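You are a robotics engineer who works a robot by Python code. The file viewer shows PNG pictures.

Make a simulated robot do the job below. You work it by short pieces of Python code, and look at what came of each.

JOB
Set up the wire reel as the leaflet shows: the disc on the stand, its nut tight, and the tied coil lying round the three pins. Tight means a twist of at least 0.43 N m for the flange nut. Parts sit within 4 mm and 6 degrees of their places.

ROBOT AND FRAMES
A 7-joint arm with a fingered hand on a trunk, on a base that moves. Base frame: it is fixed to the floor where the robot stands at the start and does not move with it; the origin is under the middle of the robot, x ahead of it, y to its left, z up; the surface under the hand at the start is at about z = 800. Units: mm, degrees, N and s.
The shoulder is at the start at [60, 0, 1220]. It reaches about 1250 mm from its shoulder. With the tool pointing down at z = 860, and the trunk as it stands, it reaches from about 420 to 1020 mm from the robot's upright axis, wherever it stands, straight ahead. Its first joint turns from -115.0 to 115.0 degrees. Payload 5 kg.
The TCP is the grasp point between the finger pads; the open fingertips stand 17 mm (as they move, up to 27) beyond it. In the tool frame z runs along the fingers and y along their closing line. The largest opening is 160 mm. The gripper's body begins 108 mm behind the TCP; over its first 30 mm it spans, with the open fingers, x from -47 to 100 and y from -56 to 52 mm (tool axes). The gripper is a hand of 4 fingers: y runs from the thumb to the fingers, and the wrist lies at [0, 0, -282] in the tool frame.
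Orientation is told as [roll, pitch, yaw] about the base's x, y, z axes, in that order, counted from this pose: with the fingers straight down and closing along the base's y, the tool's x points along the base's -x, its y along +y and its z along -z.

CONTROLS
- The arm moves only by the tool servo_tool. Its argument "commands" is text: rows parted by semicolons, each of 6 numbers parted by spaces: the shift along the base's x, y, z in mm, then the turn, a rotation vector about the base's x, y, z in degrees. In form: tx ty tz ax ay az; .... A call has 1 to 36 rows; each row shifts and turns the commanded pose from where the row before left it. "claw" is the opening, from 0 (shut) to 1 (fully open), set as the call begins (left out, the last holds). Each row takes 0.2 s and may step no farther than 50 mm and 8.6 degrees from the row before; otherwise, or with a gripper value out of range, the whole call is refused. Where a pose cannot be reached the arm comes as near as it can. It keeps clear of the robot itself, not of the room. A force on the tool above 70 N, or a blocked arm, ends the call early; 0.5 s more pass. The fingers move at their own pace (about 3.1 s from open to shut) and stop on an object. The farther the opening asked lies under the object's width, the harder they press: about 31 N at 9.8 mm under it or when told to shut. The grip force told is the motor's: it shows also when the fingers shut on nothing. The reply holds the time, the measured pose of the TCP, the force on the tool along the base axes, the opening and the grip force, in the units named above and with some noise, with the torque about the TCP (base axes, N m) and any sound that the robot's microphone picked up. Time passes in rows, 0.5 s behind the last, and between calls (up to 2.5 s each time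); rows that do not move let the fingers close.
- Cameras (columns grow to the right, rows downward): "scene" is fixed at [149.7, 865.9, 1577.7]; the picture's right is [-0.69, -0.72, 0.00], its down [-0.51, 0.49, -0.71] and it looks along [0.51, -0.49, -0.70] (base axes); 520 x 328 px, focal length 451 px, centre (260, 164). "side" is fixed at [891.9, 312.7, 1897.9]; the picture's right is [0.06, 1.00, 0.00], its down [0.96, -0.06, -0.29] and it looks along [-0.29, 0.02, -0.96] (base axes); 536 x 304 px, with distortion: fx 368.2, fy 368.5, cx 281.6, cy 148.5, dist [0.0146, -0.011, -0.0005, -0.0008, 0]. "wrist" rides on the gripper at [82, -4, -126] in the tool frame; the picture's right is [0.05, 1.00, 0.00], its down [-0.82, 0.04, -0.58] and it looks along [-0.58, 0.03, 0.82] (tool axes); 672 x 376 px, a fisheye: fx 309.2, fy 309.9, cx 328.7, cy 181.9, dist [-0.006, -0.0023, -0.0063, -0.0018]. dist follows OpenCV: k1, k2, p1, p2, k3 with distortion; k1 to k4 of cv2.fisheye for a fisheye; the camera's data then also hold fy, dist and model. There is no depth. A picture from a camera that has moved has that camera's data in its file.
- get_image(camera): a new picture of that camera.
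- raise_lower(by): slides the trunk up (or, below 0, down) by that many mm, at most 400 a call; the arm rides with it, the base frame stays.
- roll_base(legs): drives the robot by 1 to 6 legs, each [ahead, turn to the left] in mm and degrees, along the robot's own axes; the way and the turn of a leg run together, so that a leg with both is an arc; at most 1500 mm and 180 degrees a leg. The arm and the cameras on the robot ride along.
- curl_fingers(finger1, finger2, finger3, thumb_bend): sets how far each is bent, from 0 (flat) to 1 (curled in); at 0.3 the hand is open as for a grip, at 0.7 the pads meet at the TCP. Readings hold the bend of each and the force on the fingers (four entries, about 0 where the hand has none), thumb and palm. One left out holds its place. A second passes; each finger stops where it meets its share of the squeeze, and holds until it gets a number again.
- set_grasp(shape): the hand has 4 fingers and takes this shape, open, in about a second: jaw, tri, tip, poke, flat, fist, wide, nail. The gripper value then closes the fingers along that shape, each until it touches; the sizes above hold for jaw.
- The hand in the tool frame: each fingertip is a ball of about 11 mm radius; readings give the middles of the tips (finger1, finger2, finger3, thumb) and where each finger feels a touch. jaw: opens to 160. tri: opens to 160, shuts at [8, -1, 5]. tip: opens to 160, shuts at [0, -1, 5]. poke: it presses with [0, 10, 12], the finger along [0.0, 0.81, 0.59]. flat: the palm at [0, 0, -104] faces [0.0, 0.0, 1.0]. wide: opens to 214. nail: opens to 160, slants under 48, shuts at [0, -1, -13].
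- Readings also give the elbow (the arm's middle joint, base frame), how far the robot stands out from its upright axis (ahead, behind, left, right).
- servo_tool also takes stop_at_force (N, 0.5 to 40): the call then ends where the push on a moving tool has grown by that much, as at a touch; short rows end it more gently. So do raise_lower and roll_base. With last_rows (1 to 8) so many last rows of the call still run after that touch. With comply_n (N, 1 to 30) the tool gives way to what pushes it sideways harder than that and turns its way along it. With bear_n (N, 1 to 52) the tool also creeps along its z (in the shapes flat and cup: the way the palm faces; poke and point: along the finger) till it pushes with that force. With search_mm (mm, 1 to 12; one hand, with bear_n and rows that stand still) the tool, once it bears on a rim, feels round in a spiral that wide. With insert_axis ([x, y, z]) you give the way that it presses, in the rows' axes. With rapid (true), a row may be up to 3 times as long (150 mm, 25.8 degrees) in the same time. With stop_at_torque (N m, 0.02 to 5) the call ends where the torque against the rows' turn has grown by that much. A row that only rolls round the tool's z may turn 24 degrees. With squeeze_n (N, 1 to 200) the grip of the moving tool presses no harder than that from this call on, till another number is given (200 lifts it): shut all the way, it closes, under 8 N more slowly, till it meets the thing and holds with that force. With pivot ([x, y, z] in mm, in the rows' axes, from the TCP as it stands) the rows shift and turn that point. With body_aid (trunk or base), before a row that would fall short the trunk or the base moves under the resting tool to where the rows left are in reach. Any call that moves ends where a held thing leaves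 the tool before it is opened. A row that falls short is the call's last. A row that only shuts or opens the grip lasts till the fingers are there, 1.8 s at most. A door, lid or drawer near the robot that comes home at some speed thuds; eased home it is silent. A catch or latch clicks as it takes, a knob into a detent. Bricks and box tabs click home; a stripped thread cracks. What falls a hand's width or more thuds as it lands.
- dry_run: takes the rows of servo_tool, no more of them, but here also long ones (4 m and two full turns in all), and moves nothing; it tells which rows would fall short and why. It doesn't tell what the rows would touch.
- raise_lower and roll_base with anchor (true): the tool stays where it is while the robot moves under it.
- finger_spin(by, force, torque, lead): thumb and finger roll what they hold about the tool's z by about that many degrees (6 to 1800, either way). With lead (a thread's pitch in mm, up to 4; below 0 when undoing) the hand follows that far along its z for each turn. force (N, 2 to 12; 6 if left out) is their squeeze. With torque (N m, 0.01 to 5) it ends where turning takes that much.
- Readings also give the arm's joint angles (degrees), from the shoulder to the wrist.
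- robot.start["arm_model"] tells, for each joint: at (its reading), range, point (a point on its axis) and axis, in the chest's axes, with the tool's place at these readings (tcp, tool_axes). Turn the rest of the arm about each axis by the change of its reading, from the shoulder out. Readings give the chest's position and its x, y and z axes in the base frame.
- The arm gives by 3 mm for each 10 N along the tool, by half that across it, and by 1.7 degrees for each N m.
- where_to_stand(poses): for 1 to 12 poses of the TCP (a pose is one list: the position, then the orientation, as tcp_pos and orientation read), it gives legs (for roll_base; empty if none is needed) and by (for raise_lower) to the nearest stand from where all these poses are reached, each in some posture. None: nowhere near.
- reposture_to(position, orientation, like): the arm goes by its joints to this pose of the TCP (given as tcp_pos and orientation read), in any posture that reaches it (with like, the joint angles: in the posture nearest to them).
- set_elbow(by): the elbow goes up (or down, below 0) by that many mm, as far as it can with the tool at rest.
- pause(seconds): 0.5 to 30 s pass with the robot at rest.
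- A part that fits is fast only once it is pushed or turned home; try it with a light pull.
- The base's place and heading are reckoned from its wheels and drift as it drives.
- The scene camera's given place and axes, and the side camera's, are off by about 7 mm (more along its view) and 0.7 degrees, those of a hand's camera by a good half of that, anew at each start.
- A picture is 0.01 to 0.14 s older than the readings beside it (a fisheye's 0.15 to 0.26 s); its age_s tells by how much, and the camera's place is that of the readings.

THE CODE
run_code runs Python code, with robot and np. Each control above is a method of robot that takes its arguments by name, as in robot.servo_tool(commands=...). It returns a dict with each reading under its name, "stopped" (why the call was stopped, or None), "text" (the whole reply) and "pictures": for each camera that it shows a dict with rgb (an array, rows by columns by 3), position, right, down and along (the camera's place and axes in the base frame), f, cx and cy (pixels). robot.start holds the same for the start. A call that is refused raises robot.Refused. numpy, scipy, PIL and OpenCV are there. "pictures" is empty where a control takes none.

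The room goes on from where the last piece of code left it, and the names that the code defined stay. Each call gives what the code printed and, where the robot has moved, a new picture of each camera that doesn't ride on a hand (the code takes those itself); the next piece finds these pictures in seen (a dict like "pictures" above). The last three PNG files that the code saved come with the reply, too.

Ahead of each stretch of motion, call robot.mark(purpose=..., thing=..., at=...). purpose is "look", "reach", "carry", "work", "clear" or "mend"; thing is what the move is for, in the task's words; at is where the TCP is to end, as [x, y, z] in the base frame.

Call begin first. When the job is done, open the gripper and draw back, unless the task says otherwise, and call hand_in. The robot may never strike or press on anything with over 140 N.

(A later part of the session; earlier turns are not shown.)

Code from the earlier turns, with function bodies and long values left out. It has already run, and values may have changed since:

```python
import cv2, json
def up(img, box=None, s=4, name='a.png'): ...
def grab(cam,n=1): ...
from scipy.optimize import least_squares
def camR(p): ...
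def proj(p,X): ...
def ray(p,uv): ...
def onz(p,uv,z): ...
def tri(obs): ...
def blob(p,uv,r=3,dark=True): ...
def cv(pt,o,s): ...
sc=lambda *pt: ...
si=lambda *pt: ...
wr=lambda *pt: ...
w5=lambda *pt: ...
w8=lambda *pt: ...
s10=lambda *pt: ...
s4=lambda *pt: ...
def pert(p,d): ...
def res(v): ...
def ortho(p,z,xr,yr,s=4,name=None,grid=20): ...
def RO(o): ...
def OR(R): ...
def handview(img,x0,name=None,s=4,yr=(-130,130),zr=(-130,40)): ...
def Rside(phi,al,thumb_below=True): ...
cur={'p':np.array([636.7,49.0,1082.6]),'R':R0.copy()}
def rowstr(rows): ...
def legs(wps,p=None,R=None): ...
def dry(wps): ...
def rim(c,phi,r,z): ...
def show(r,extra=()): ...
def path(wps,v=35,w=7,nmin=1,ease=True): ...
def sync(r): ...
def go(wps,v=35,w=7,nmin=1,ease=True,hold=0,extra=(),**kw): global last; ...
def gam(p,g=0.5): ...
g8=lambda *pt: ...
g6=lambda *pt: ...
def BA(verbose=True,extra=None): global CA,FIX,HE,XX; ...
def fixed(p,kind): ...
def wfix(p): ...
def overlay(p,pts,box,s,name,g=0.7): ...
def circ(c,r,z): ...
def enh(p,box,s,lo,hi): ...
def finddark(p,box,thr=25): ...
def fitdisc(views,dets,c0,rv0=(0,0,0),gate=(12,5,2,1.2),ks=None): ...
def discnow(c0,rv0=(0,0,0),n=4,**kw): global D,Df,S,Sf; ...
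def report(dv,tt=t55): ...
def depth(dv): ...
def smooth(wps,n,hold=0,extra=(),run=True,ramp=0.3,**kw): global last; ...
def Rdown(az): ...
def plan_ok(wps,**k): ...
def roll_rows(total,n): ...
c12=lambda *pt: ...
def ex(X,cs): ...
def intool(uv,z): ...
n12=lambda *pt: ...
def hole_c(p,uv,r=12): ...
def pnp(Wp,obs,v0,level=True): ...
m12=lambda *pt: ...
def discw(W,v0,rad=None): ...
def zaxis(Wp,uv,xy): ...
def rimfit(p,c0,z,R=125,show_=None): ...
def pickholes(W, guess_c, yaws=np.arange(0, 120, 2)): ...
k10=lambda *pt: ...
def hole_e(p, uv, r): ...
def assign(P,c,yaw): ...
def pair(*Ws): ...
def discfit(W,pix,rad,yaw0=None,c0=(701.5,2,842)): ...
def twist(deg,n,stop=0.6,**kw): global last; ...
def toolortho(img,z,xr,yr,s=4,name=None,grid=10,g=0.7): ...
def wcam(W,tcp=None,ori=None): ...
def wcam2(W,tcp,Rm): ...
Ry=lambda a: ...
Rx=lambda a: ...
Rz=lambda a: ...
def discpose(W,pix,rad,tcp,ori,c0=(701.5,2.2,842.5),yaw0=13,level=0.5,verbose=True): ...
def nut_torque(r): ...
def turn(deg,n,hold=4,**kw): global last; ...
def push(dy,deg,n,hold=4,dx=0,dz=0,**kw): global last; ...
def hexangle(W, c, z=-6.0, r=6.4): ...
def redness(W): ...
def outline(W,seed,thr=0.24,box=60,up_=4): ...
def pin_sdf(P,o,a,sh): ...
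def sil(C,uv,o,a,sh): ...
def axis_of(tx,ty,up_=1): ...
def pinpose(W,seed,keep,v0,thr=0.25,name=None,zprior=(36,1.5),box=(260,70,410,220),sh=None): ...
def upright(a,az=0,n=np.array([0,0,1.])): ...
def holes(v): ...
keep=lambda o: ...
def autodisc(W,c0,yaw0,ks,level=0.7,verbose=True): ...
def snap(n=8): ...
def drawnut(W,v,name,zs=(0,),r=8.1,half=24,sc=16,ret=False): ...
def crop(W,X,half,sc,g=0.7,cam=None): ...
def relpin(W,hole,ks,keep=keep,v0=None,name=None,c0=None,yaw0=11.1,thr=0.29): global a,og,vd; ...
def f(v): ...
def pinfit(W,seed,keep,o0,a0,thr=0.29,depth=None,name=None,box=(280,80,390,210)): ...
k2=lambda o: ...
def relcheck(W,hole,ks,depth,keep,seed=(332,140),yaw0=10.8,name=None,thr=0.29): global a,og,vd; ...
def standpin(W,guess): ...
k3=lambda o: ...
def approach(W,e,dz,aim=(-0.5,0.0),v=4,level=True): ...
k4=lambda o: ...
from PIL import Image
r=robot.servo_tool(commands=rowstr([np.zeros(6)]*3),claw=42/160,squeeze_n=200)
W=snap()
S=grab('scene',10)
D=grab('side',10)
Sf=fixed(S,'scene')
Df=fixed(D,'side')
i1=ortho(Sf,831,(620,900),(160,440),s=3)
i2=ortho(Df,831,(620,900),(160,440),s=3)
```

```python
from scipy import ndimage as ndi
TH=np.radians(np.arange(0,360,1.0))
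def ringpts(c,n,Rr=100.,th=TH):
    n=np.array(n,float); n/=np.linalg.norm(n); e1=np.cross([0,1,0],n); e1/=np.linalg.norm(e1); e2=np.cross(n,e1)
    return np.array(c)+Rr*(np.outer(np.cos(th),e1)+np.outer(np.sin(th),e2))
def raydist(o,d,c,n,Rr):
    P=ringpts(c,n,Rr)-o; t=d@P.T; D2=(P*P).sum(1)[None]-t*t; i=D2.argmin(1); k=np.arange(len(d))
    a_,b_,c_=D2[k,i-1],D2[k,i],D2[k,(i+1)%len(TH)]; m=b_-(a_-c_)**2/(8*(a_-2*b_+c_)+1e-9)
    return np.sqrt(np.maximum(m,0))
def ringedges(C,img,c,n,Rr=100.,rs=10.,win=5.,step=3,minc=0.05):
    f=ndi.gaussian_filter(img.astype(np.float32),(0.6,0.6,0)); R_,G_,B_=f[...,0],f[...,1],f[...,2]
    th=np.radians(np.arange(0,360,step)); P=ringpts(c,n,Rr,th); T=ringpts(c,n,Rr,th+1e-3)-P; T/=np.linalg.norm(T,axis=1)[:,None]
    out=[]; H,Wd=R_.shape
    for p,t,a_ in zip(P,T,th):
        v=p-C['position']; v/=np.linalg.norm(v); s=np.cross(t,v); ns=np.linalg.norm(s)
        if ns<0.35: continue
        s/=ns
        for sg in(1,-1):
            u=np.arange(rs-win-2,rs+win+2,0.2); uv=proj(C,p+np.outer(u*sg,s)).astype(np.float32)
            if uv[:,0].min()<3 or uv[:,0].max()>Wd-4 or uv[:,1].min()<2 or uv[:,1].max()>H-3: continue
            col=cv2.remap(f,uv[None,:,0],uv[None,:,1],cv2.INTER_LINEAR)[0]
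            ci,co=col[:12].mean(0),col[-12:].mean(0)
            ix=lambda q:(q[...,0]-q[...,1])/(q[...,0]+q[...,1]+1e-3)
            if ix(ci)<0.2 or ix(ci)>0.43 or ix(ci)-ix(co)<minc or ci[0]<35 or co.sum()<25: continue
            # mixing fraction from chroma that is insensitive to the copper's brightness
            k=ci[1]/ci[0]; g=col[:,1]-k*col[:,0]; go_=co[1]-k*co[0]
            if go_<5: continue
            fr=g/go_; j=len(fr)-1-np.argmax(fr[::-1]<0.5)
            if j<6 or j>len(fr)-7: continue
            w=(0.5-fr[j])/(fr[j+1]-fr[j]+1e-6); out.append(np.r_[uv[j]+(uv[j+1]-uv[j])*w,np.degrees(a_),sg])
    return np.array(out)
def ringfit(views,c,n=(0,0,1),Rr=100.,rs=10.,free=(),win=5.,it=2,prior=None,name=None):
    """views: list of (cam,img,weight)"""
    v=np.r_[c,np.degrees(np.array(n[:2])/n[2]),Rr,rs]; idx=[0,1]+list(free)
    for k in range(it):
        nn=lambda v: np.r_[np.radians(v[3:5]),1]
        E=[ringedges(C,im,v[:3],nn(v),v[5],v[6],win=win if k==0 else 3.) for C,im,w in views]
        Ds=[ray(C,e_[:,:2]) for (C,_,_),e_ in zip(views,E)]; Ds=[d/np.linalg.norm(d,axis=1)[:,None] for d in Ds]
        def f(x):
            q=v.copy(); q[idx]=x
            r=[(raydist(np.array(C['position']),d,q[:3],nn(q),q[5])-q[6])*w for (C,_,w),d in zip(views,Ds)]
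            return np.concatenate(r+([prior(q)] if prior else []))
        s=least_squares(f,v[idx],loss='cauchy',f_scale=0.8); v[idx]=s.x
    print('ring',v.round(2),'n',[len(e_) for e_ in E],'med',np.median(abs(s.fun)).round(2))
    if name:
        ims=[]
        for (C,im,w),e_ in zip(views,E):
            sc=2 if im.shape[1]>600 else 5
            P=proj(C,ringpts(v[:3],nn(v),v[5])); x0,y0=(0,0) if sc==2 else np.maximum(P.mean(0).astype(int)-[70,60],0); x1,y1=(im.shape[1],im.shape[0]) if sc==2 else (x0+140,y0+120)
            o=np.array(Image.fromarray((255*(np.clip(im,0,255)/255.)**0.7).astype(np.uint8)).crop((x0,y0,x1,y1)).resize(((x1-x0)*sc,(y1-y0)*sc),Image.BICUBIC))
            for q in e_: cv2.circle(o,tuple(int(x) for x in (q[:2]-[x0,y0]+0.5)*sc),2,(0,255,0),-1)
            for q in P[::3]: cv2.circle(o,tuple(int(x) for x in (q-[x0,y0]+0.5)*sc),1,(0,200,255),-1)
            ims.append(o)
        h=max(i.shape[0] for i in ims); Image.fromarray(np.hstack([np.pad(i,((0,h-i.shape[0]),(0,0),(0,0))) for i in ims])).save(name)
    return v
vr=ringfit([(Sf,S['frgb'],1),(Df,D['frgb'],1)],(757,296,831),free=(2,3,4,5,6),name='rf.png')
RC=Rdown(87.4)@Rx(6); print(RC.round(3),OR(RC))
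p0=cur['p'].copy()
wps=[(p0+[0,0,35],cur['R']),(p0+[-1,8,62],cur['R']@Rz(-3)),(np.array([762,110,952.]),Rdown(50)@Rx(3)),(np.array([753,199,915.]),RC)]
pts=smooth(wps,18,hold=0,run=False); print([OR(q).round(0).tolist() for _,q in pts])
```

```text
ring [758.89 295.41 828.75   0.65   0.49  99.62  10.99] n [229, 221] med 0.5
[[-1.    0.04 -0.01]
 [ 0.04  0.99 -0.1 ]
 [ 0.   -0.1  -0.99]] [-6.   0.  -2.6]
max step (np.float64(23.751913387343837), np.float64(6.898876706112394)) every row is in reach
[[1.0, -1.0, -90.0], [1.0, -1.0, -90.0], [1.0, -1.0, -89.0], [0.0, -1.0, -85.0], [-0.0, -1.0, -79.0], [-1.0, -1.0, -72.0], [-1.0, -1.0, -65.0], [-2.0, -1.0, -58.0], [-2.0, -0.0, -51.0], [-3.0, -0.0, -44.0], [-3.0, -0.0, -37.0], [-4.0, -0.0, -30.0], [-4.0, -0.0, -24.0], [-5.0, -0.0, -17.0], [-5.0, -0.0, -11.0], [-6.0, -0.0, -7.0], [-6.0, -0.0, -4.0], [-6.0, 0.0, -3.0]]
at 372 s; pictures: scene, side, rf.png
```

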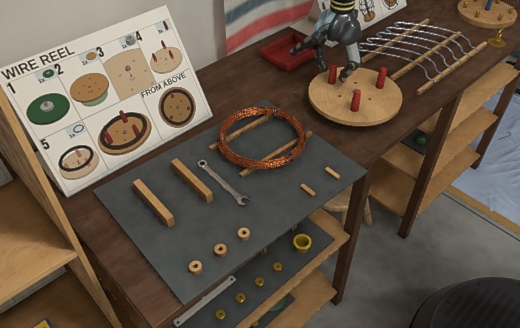

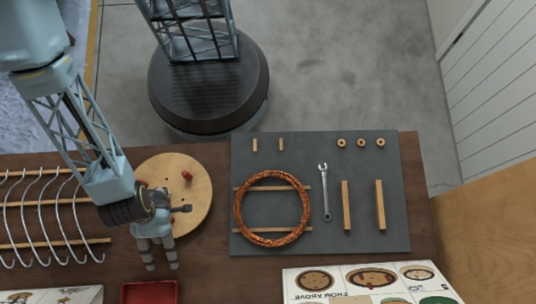

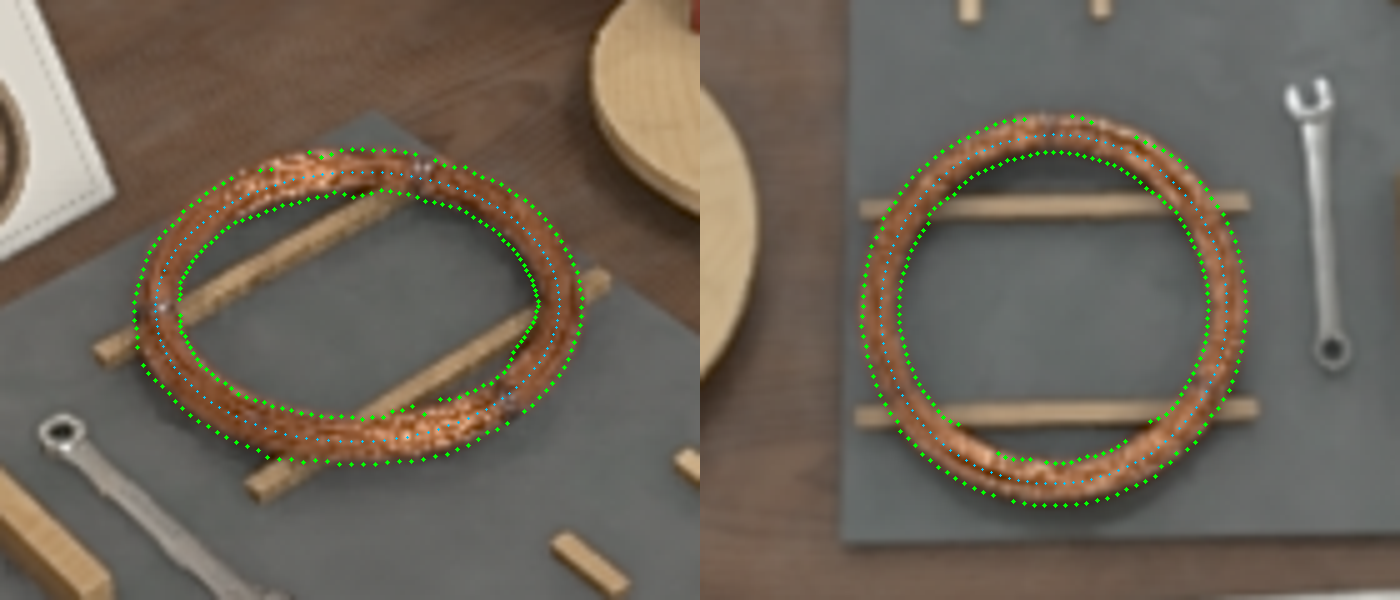

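```python
robot.mark(purpose='reach',thing='tied coil',at=[754,199,835])
wps=[(p0+[0,0,35],cur['R']),(p0+[-1,8,62],cur['R']@Rz(-3)),(np.array([762,110,950.]),Rdown(50)@Rx(3)),(np.array([754,199,905.]),RC)]
smooth(wps,18,hold=0)
r=robot.set_grasp(shape='jaw'); last=r; show(r,('fingertips','bend'))
W=snap(); Image.fromarray(gam(W,0.7)).save('w.png')
```

```text
{'stopped': None, 'time_s': 376.4, 'tcp_pos': [752.3, 201.5, 903.7], 'orientation': [-6.0, -0.1, -2.3], 'ft_force': [0.1, -0.3, -0.1], 'ft_torque': [0.0, 0.02, -0.01], 'finger_gap': 43.3, 'grasp_force': 0.0}
   joints allow a turn about the tool's z of : [280.0, -150.0]
  cmd [754. 199. 905.] [-6.   0.  -2.6]
{'stopped': None, 'time_s': 377.3, 'tcp_pos': [752.3, 201.3, 903.7], 'orientation': [-5.9, 0.1, -2.5], 'ft_force': [0.3, 0.3, -0.5], 'ft_torque': [-0.02, -0.02, 0.04], 'finger_gap': 159.7, 'grasp_force': 0.1, 'fingertips': [[30.6, 92.2, 5.5], [-0.2, 90.0, 6.2], [-29.6, 91.4, 6.2], [0.2, -88.8, 5.5]], 'bend': [0.29, 0.3, 0.3, 0.32]}
at 377 s; pictures: scene, side, w.png
```

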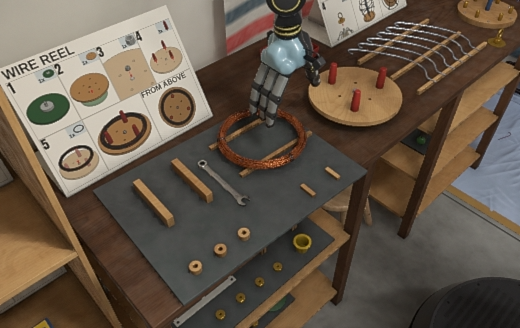

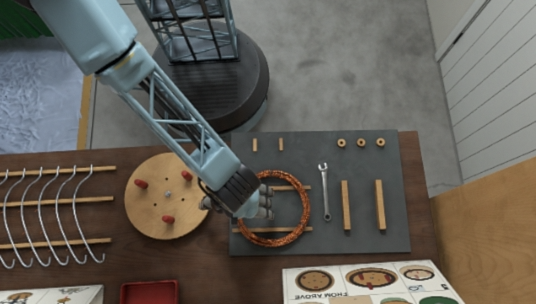

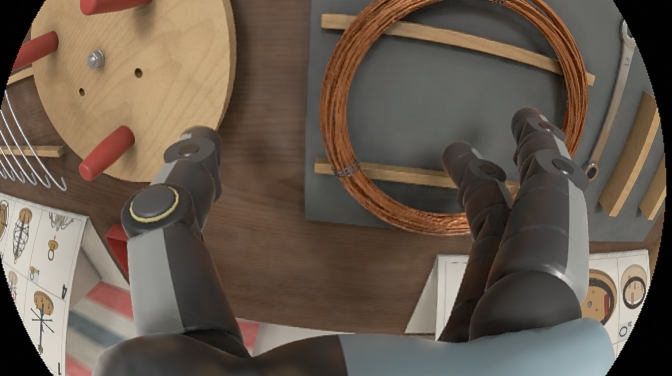

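```python
Cw=wcam2(W,W['tcp'],RO(W['ori']))
vr1=ringfit([(Cw,W['frgb'],1)],vr[:3],Rr=100,rs=10.5,free=(2,5,6),prior=lambda q: np.array([(q[5]-100)/0.05]),name='rf.png')
vr2=ringfit([(Cw,W['frgb'],1)],vr[:3],Rr=100,rs=10.5,free=(2,3,4,6))
vr3=ringfit([(Cw,W['frgb'],1),(Sf,S['frgb'],0.5),(Df,D['frgb'],0.5)],vr[:3],Rr=100,rs=10.5,free=(2,5,6))
Wh=W
Image.fromarray(gam(W,0.7)).crop((300,0,620,250)).resize((1280,1000),Image.BICUBIC).save('w.png')
```

```text
ring [758.68 294.65 830.18   0.     0.   100.     9.92] n [142] med 0.36
ring [759.43 294.47 830.24   1.72   0.07 100.     9.79] n [145] med 0.32
ring [759.77 295.   828.37   0.     0.   100.08  10.63] n [143, 226, 225] med 0.3
at 377 s; pictures: rf.png, w.png
```

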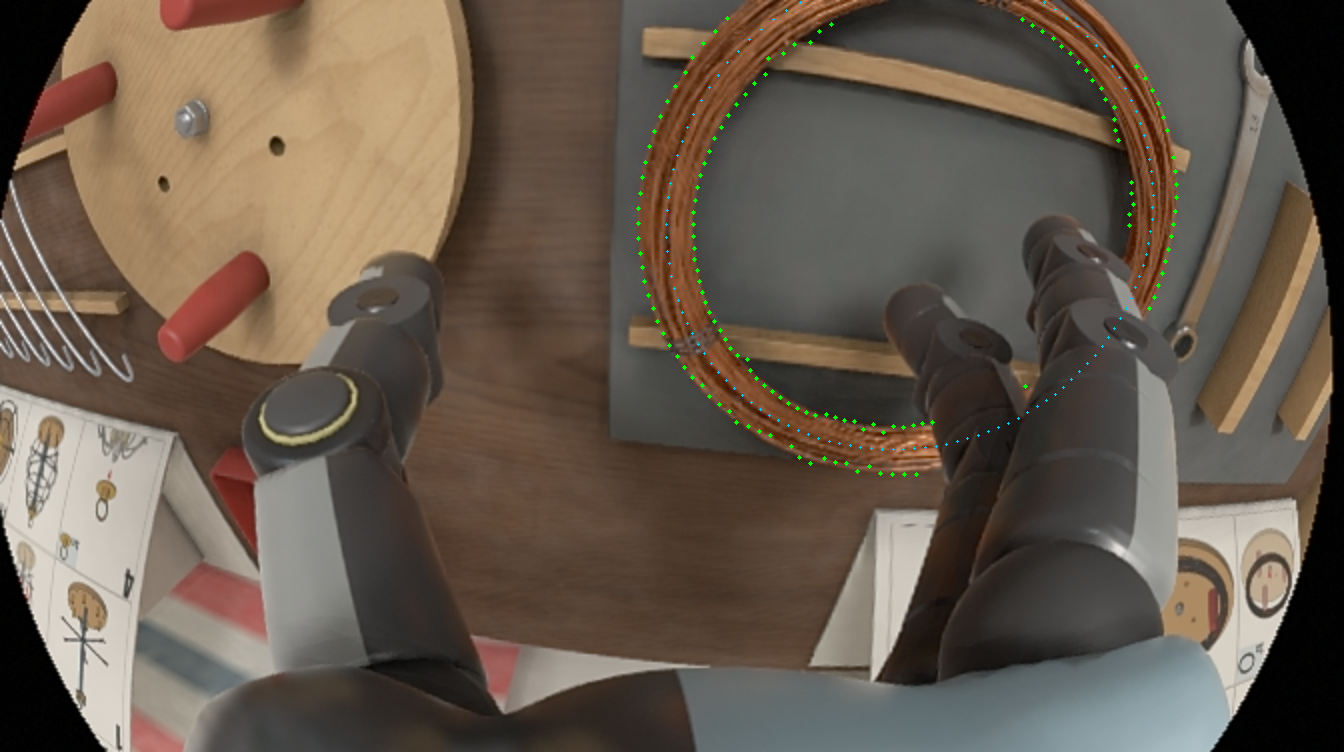

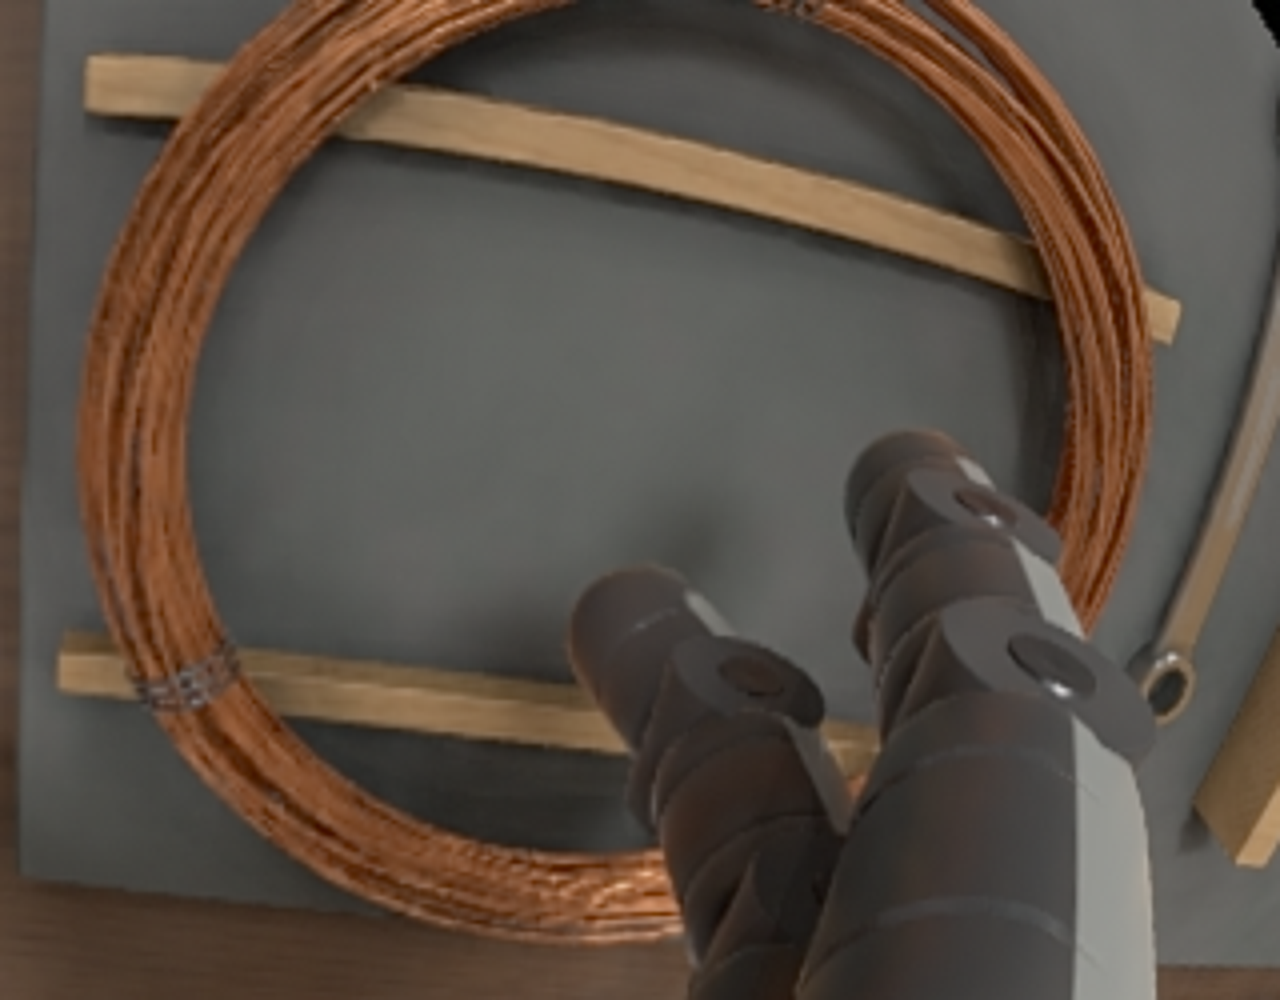

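```python
smooth([(np.array([756.0,197.6,836.0]),RC)],14,hold=2,claw=48/160,extra=('fingertips','finger forces'))
W=snap(); Cw=wcam2(W,W['tcp'],RO(W['ori']))
v=ringfit([(Cw,W['frgb'],1)],(759,294.7,830),Rr=100,rs=10,free=(2,),prior=lambda q: np.array([(q[2]-830.1)/0.3]),name='rf.png')
def tipsrel(r,v):
    T=np.array(r['tcp_pos'])+np.array(r['fingertips'])@RO(r['orientation']).T; n=np.r_[np.radians(v[3:5]),1]; n/=np.linalg.norm(n)
    for t in T:
        d=t-v[:3]; h=d@n; rr=np.linalg.norm(d-h*n); print('  tip r',round(rr,1),'h',round(h,1),'gap',round(np.hypot(rr-100,h)-21,1),'z',round(t[2],1))
tipsrel(last,v)
```

```text
{'stopped': None, 'time_s': 380.6, 'tcp_pos': [756.4, 199.2, 835.0], 'orientation': [-5.9, 0.1, -2.5], 'ft_force': [0.0, 0.2, -0.7], 'ft_torque': [-0.03, 0.03, -0.01], 'finger_gap': 49.1, 'grasp_force': 0.0, 'fingertips': [[29.9, 34.6, 6.1], [-0.3, 34.9, 5.8], [-29.6, 34.0, 5.5], [0.1, -36.2, 4.4]], 'finger forces': [0.0, 0.1, 0.1, 0.0, 0.0, 0.1]}
   mean force : [0.24, 0.27, 0.06]
   joints allow a turn about the tool's z of : [280.0, -150.0]
  cmd [756.  197.6 836. ] [-6.   0.  -2.6]
ring [759.93 294.14 830.66   0.     0.   100.    10.  ] n [132] med 0.67
  tip r 67.9 h -5.2 gap 11.6 z 825.4
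  tip r 60.9 h -5.0 gap 18.4 z 825.6
  tip r 68.7 h -4.7 gap 10.6 z 826.0
  tip r 131.5 h 3.7 gap 10.7 z 834.3
at 381 s; pictures: scene, side, rf.png
```

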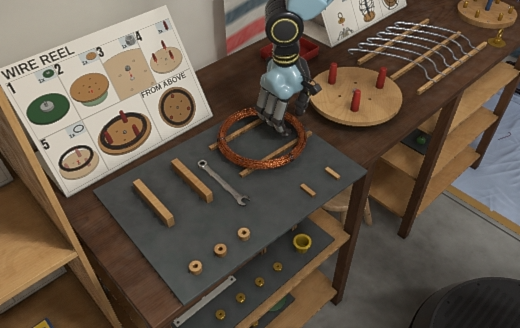

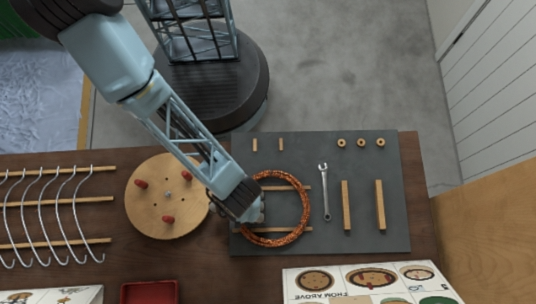

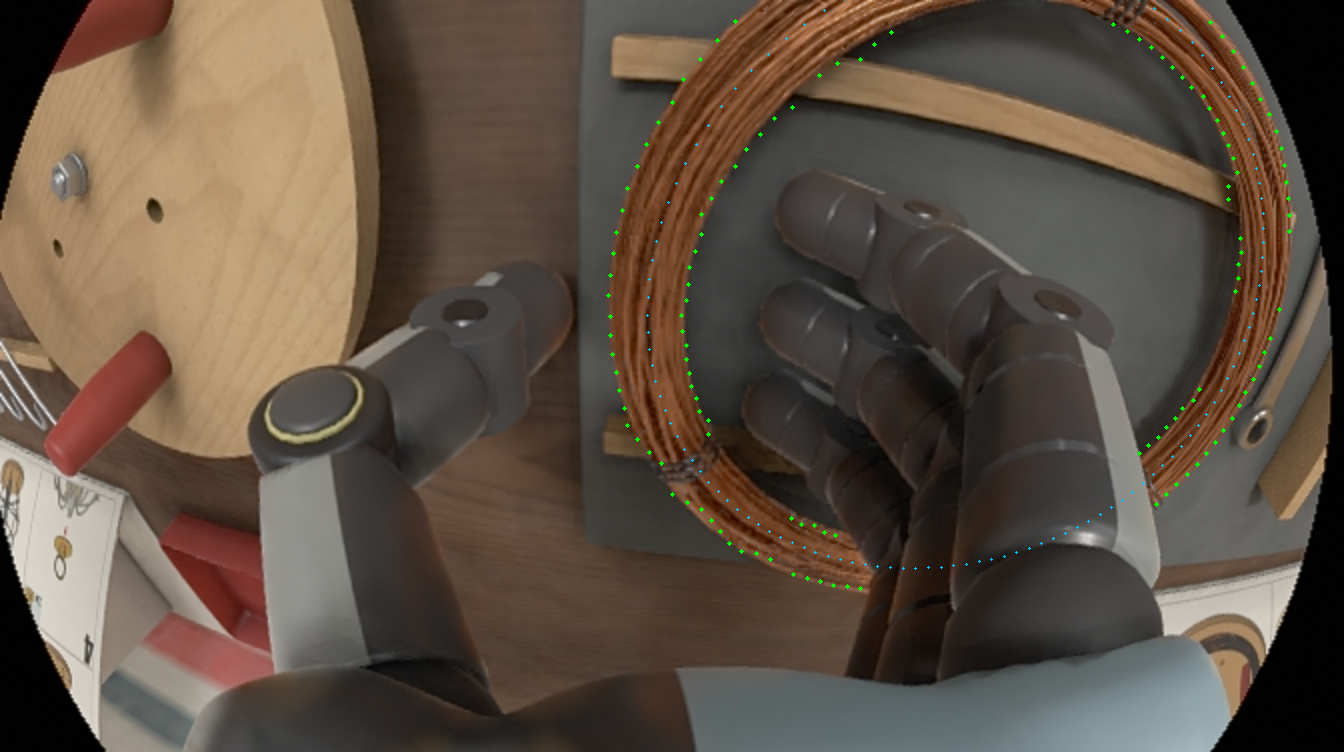

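```python
r=robot.servo_tool(commands=rowstr([np.zeros(6)]*5),claw=0,squeeze_n=200); last=r; show(r,('fingertips','finger forces'))
W=snap(); Cw=wcam2(W,W['tcp'],RO(W['ori']))
v=ringfit([(Cw,W['frgb'],1)],(759.9,294.1,830.6),Rr=100,rs=10,free=(2,3,4),name='rf.png'); tipsrel(last,v)
```

```text
{'stopped': None, 'time_s': 383.1, 'tcp_pos': [756.4, 199.0, 834.6], 'orientation': [-5.8, 0.1, -2.5], 'ft_force': [0.2, 0.8, 0.4], 'ft_torque': [0.03, -0.01, 0.03], 'finger_gap': 23.8, 'grasp_force': 30.7, 'fingertips': [[29.5, 18.0, 5.8], [0.5, 14.3, 6.2], [-30.1, 21.6, 5.1], [-0.5, -26.3, 2.0]], 'finger forces': [8.7, 9.0, 7.7, 0.0, 25.7, 0.1]}
   mean force : [0.16, 0.06, 0.25]
   touch : [[32.5, 11.5, 4.8], [-0.7, 5.7, 5.0], [-32.3, 13.2, 5.3], [0.7, -16.5, 3.7]]
   joints allow a turn about the tool's z of : [280.0, -150.0]
ring [760.01 294.1  831.23   0.78   0.17 100.    10.  ] n [133] med 0.57
  tip r 83.0 h -4.8 gap -3.4 z 827.1
  tip r 81.6 h -4.5 gap -2.0 z 827.0
  tip r 80.3 h -3.8 gap -0.9 z 827.3
  tip r 121.6 h 3.6 gap 0.9 z 835.3
at 383 s; pictures: scene, side, rf.png
```

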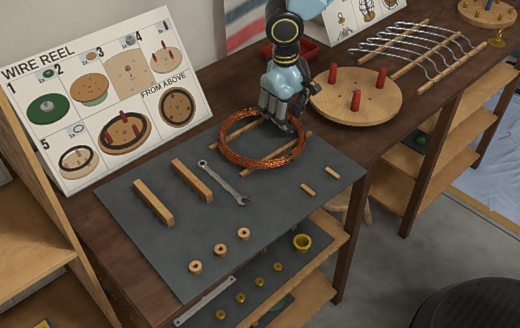

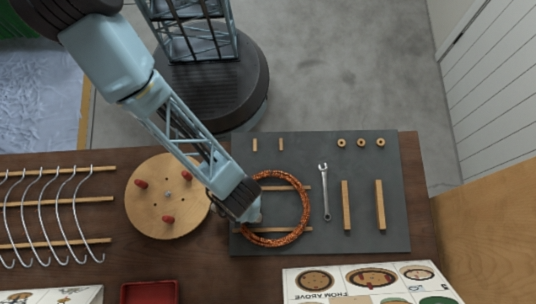

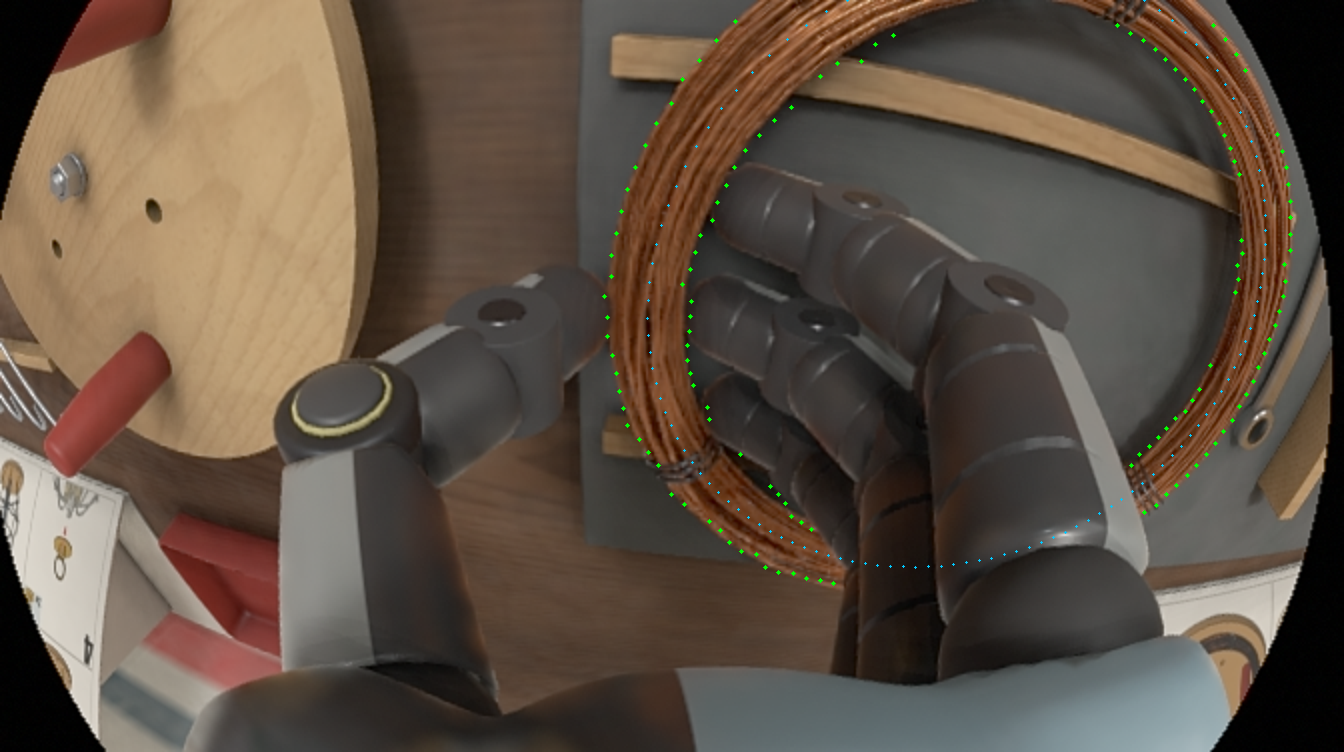

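```python
def intool(v,W):
    Rm=RO(W['ori']); n=np.r_[np.radians(v[3:5]),1]; n/=np.linalg.norm(n); return Rm.T@(v[:3]-np.array(W['tcp'])),Rm.T@n
ct0,nt0=intool(v,W); print(ct0,nt0); Wg=W
robot.mark(purpose='carry',thing='tied coil',at=[764,-80,857])
smooth([(cur['p']+[0,0,24],RC)],7,hold=3,extra=('fingertips','finger forces'))
W=snap(); Cw=wcam2(W,W['tcp'],RO(W['ori'])); Image.fromarray(gam(W,0.7)).resize((1344,752),Image.BICUBIC).save('w.png')
```

```text
[ 0.53 95.02 -6.26] [-0.01 -0.1  -1.  ]
{'stopped': None, 'time_s': 385.2, 'tcp_pos': [756.9, 198.7, 858.1], 'orientation': [-6.3, 0.1, -2.4], 'ft_force': [-1.1, 0.0, -3.3], 'ft_torque': [-0.23, 0.02, -0.01], 'finger_gap': 22.9, 'grasp_force': 31.1, 'fingertips': [[30.0, 19.5, 6.4], [-1.1, 13.4, 8.0], [-29.4, 22.2, 5.7], [0.6, -25.0, 2.8]], 'finger forces': [10.0, 10.7, 9.2, 0.1, 28.7, 0.1]}
   mean force : [0.19, -0.07, -3.16]
   touch : [[33.1, 11.9, 6.3], [-0.2, 7.2, 6.4], [-32.2, 14.6, 6.0], [0.6, -16.4, 4.0]]
   joints allow a turn about the tool's z of : [280.0, -150.0]
  cmd [756.  197.6 860. ] [-6.   0.  -2.6]
at 385 s; pictures: scene, side, w.png
```

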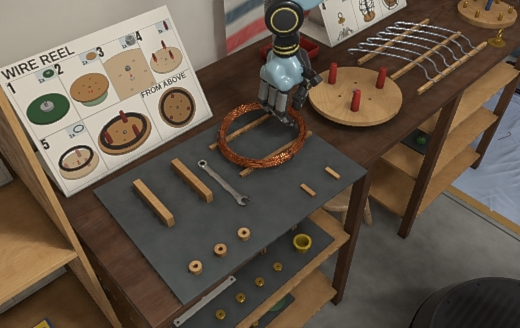

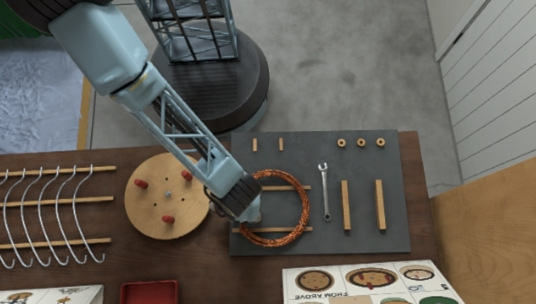

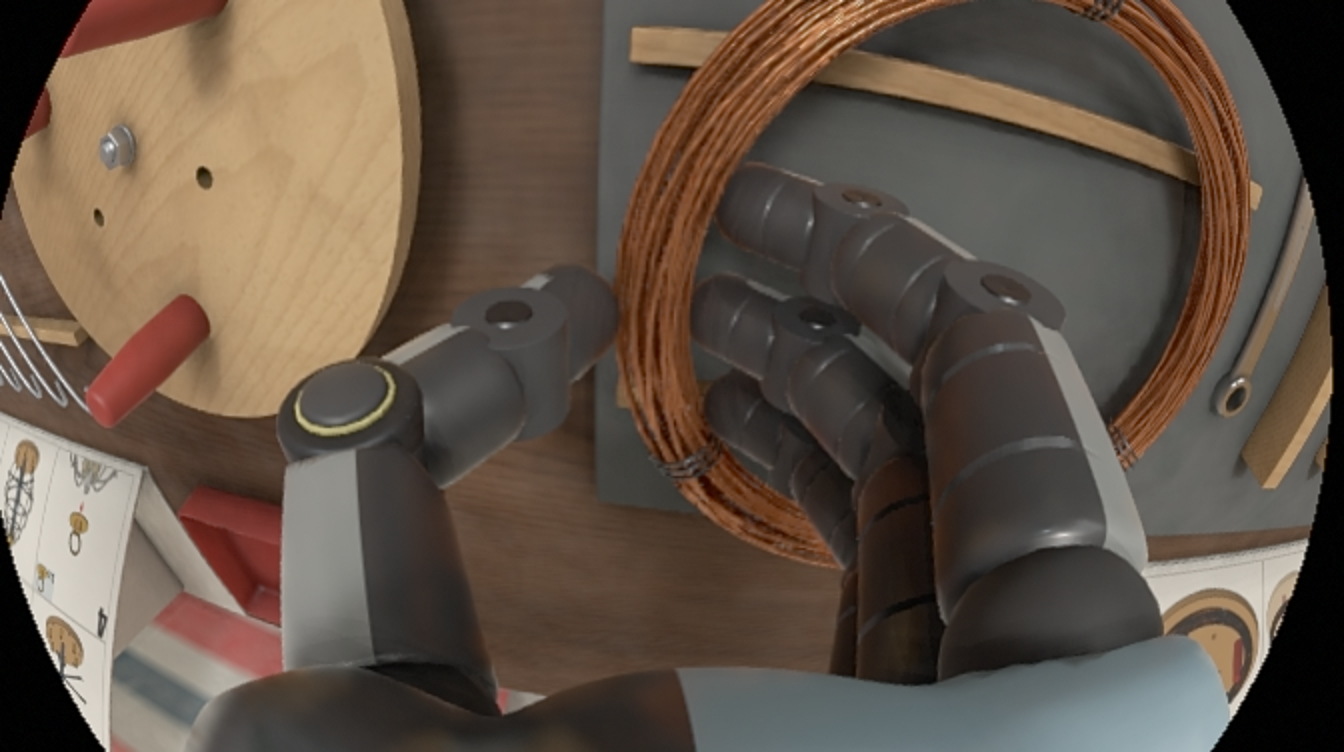

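```python
v=ringfit([(Cw,W['frgb'],1)],(760,294,840),n=(0,0.14,1),Rr=100,rs=10,free=(2,3,4),it=3,name='rf.png'); tipsrel(last,v); print(intool(v,W))
S=grab('scene',8); D=grab('side',8); Sf=fixed(S,'scene'); Df=fixed(D,'side')
v2=ringfit([(Sf,S['frgb'],1),(Df,D['frgb'],1)],v[:3],n=np.r_[np.radians(v[3:5]),1],free=(2,3,4,6),name='rf2.png')
P=ringpts(v[:3],np.r_[np.radians(v[3:5]),1]); print(P[[0,53,90,127,180,270]].round(1))
```

```text
ring [759.95 294.03 841.81   0.94   8.01 100.    10.  ] n [125] med 0.35
  tip r 82.3 h -3.2 gap -3.0 z 849.7
  tip r 83.1 h -4.7 gap -3.5 z 848.7
  tip r 80.3 h -1.9 gap -1.2 z 849.9
  tip r 121.6 h -0.7 gap 0.6 z 858.1
(array([ 0.91, 96.59,  5.73]), array([-0.01,  0.03, -1.  ]))
ring [759.98 294.15 840.75   0.05   8.95 100.    10.26] n [188, 161] med 0.5
[[859.9 294.  840.2]
 [819.9 373.1 829.8]
 [759.7 393.1 828. ]
 [699.6 373.1 831.7]
 [660.  294.  843.5]
 [760.2 195.  855.6]]
at 385 s; pictures: rf.png, rf2.png
```

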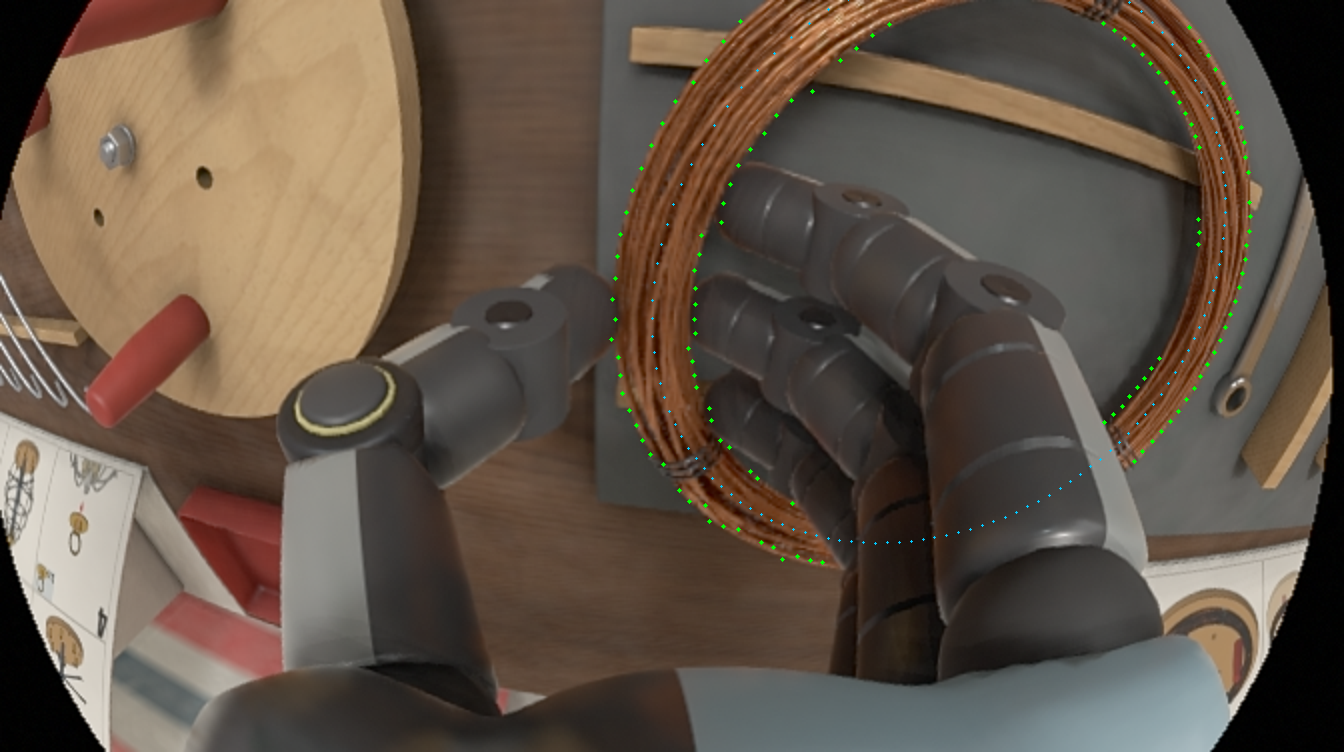

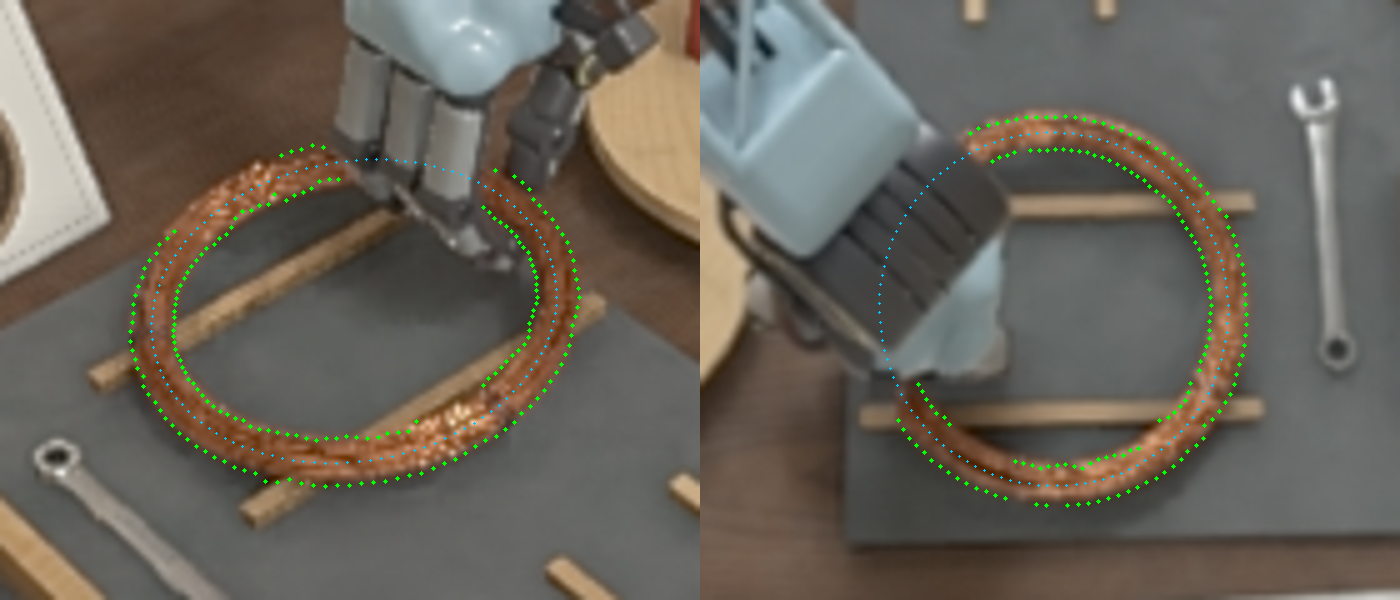

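```python
RC2=Rdown(87.4)@Rx(-3)
smooth([(cur['p']+[0,0,3],RC2)],6,hold=3,extra=('fingertips','finger forces'))
W=snap(); Cw=wcam2(W,W['tcp'],RO(W['ori']))
v=ringfit([(Cw,W['frgb'],1)],(760,294,845),n=(0,0.12,1),Rr=100,rs=10,free=(2,3,4),it=3,name='rf.png'); tipsrel(last,v); print(intool(v,W))
P=ringpts(v[:3],np.r_[np.radians(v[3:5]),1]); print(P[[0,53,90,127,180,270]].round(1))
```

```text
{'stopped': None, 'time_s': 387.1, 'tcp_pos': [757.2, 199.7, 861.6], 'orientation': [3.4, -0.3, -2.9], 'ft_force': [0.5, 0.8, -2.8], 'ft_torque': [-0.17, 0.02, -0.04], 'finger_gap': 22.9, 'grasp_force': 31.1, 'fingertips': [[29.7, 19.0, 5.9], [-1.1, 13.4, 8.0], [-29.8, 19.8, 5.7], [0.6, -25.0, 2.8]], 'finger forces': [10.2, 9.2, 8.1, 0.1, 27.5, 0.0]}
   mean force : [0.18, 0.0, -3.52]
   touch : [[33.8, 11.0, 6.6], [-1.2, 6.1, 6.9], [-32.4, 13.8, 7.0], [1.3, -16.3, 5.1]]
   joints allow a turn about the tool's z of : [290.0, -140.0]
  cmd [756.  197.6 863. ] [ 3.   0.  -2.6]
ring [761.18 295.2  842.6    0.91   7.82 100.    10.  ] n [119] med 0.45
  tip r 82.7 h 3.3 gap -3.3 z 856.7
  tip r 82.6 h 0.6 gap -3.6 z 854.4
  tip r 82.7 h 4.5 gap -3.1 z 857.2
  tip r 121.3 h -1.8 gap 0.3 z 857.3
(array([ 0.95, 94.28, 24.63]), array([-0.01,  0.19, -0.98]))
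[[861.2 295.2 841. ]
 [821.2 374.3 830.8]
 [761.  394.3 829.1]
 [700.8 374.3 832.8]
 [661.2 295.2 844.2]
 [761.4 196.1 856.1]]
at 387 s; pictures: scene, side, rf.png
```

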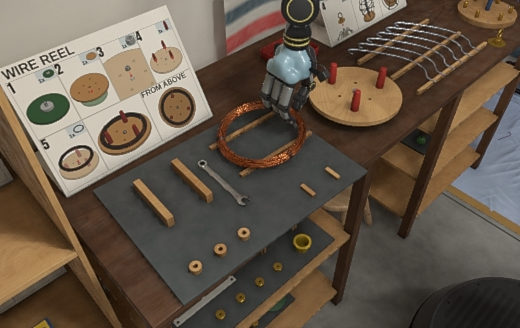

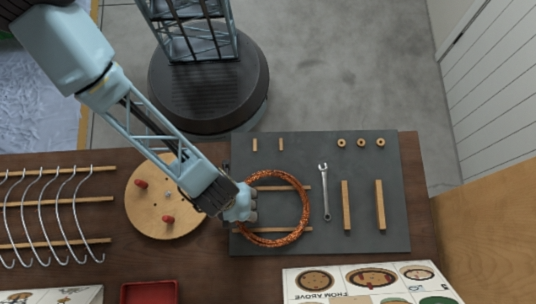

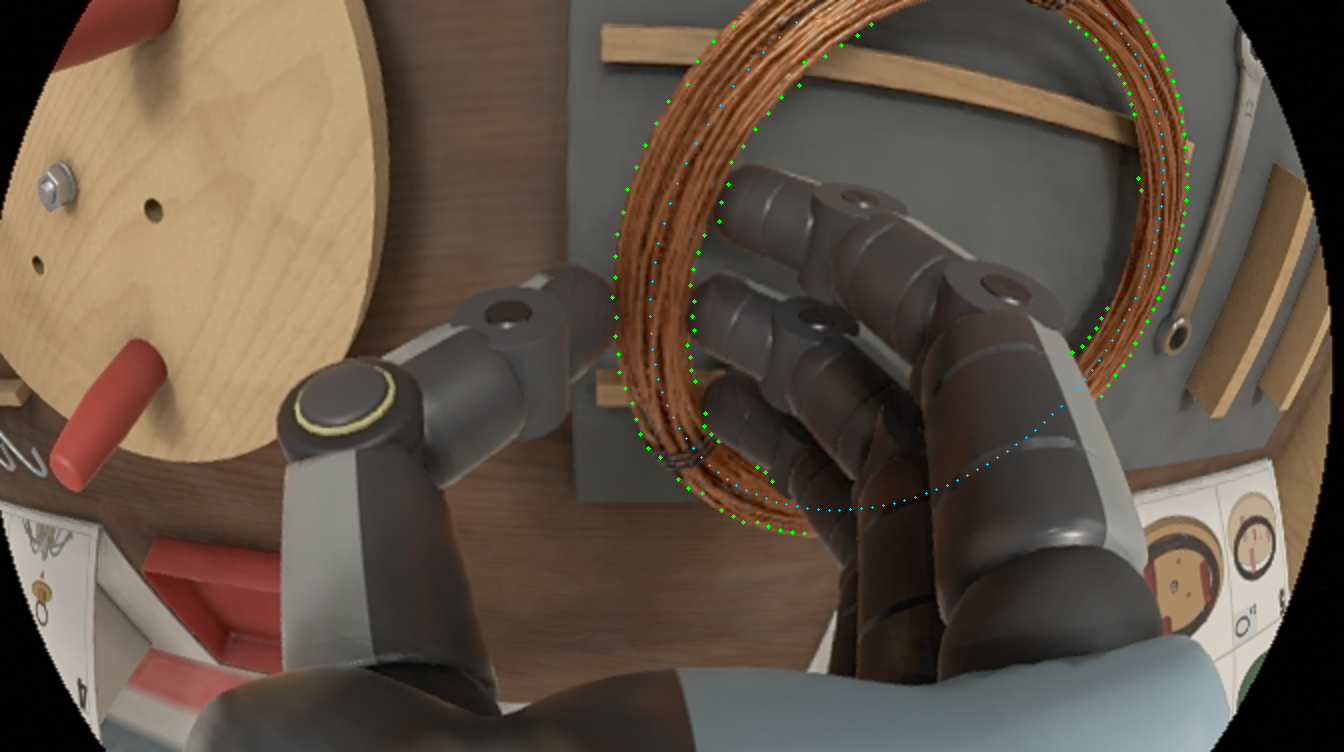

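```python
Wslip=W
a1=handview(Wh['rgb'],41,s=4,yr=(0,150),zr=(-130,40)); a2=handview(Wh['rgb'],13,s=4,yr=(-150,0),zr=(-130,40))
Image.fromarray(np.hstack([a2,a1])).save('hv1.png')
a1=handview(Wg['rgb'],41,s=4,yr=(0,150),zr=(-130,40)); a2=handview(Wg['rgb'],13,s=4,yr=(-150,0),zr=(-130,40))
Image.fromarray(np.hstack([a2,a1])).save('hv2.png')
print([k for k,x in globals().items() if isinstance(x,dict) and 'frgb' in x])
print(robot.start['text'][:3000])
```

```text
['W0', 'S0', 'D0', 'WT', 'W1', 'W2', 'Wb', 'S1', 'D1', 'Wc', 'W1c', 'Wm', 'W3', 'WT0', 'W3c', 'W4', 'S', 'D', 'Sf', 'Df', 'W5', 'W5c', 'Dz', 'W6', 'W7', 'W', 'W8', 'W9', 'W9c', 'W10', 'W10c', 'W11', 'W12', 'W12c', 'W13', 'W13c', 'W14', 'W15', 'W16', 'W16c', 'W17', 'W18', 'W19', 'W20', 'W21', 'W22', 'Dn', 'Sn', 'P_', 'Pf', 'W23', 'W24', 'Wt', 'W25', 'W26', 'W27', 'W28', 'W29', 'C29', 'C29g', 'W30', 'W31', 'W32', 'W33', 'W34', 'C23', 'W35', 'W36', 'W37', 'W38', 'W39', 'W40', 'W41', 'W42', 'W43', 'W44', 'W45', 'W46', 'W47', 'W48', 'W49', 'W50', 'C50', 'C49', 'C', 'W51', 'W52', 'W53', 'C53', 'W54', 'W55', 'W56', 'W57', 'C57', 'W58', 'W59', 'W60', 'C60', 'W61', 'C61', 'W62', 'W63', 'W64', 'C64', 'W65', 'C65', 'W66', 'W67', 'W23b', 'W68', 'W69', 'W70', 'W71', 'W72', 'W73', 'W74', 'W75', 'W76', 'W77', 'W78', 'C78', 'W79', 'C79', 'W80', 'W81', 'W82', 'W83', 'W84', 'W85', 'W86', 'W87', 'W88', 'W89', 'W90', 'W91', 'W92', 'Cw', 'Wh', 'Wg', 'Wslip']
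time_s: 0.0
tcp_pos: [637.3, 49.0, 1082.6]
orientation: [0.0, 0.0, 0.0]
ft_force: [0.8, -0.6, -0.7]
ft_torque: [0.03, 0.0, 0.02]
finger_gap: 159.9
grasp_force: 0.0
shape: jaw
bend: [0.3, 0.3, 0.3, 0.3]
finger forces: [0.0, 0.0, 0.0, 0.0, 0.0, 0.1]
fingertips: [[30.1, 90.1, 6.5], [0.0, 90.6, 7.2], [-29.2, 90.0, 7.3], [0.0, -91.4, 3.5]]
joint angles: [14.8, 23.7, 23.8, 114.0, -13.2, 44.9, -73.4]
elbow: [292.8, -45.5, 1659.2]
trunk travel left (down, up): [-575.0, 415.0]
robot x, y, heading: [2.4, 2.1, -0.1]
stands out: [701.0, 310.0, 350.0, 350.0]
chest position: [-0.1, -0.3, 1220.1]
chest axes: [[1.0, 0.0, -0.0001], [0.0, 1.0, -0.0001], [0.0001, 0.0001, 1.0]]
at 387 s; pictures: hv1.png, hv2.png
```

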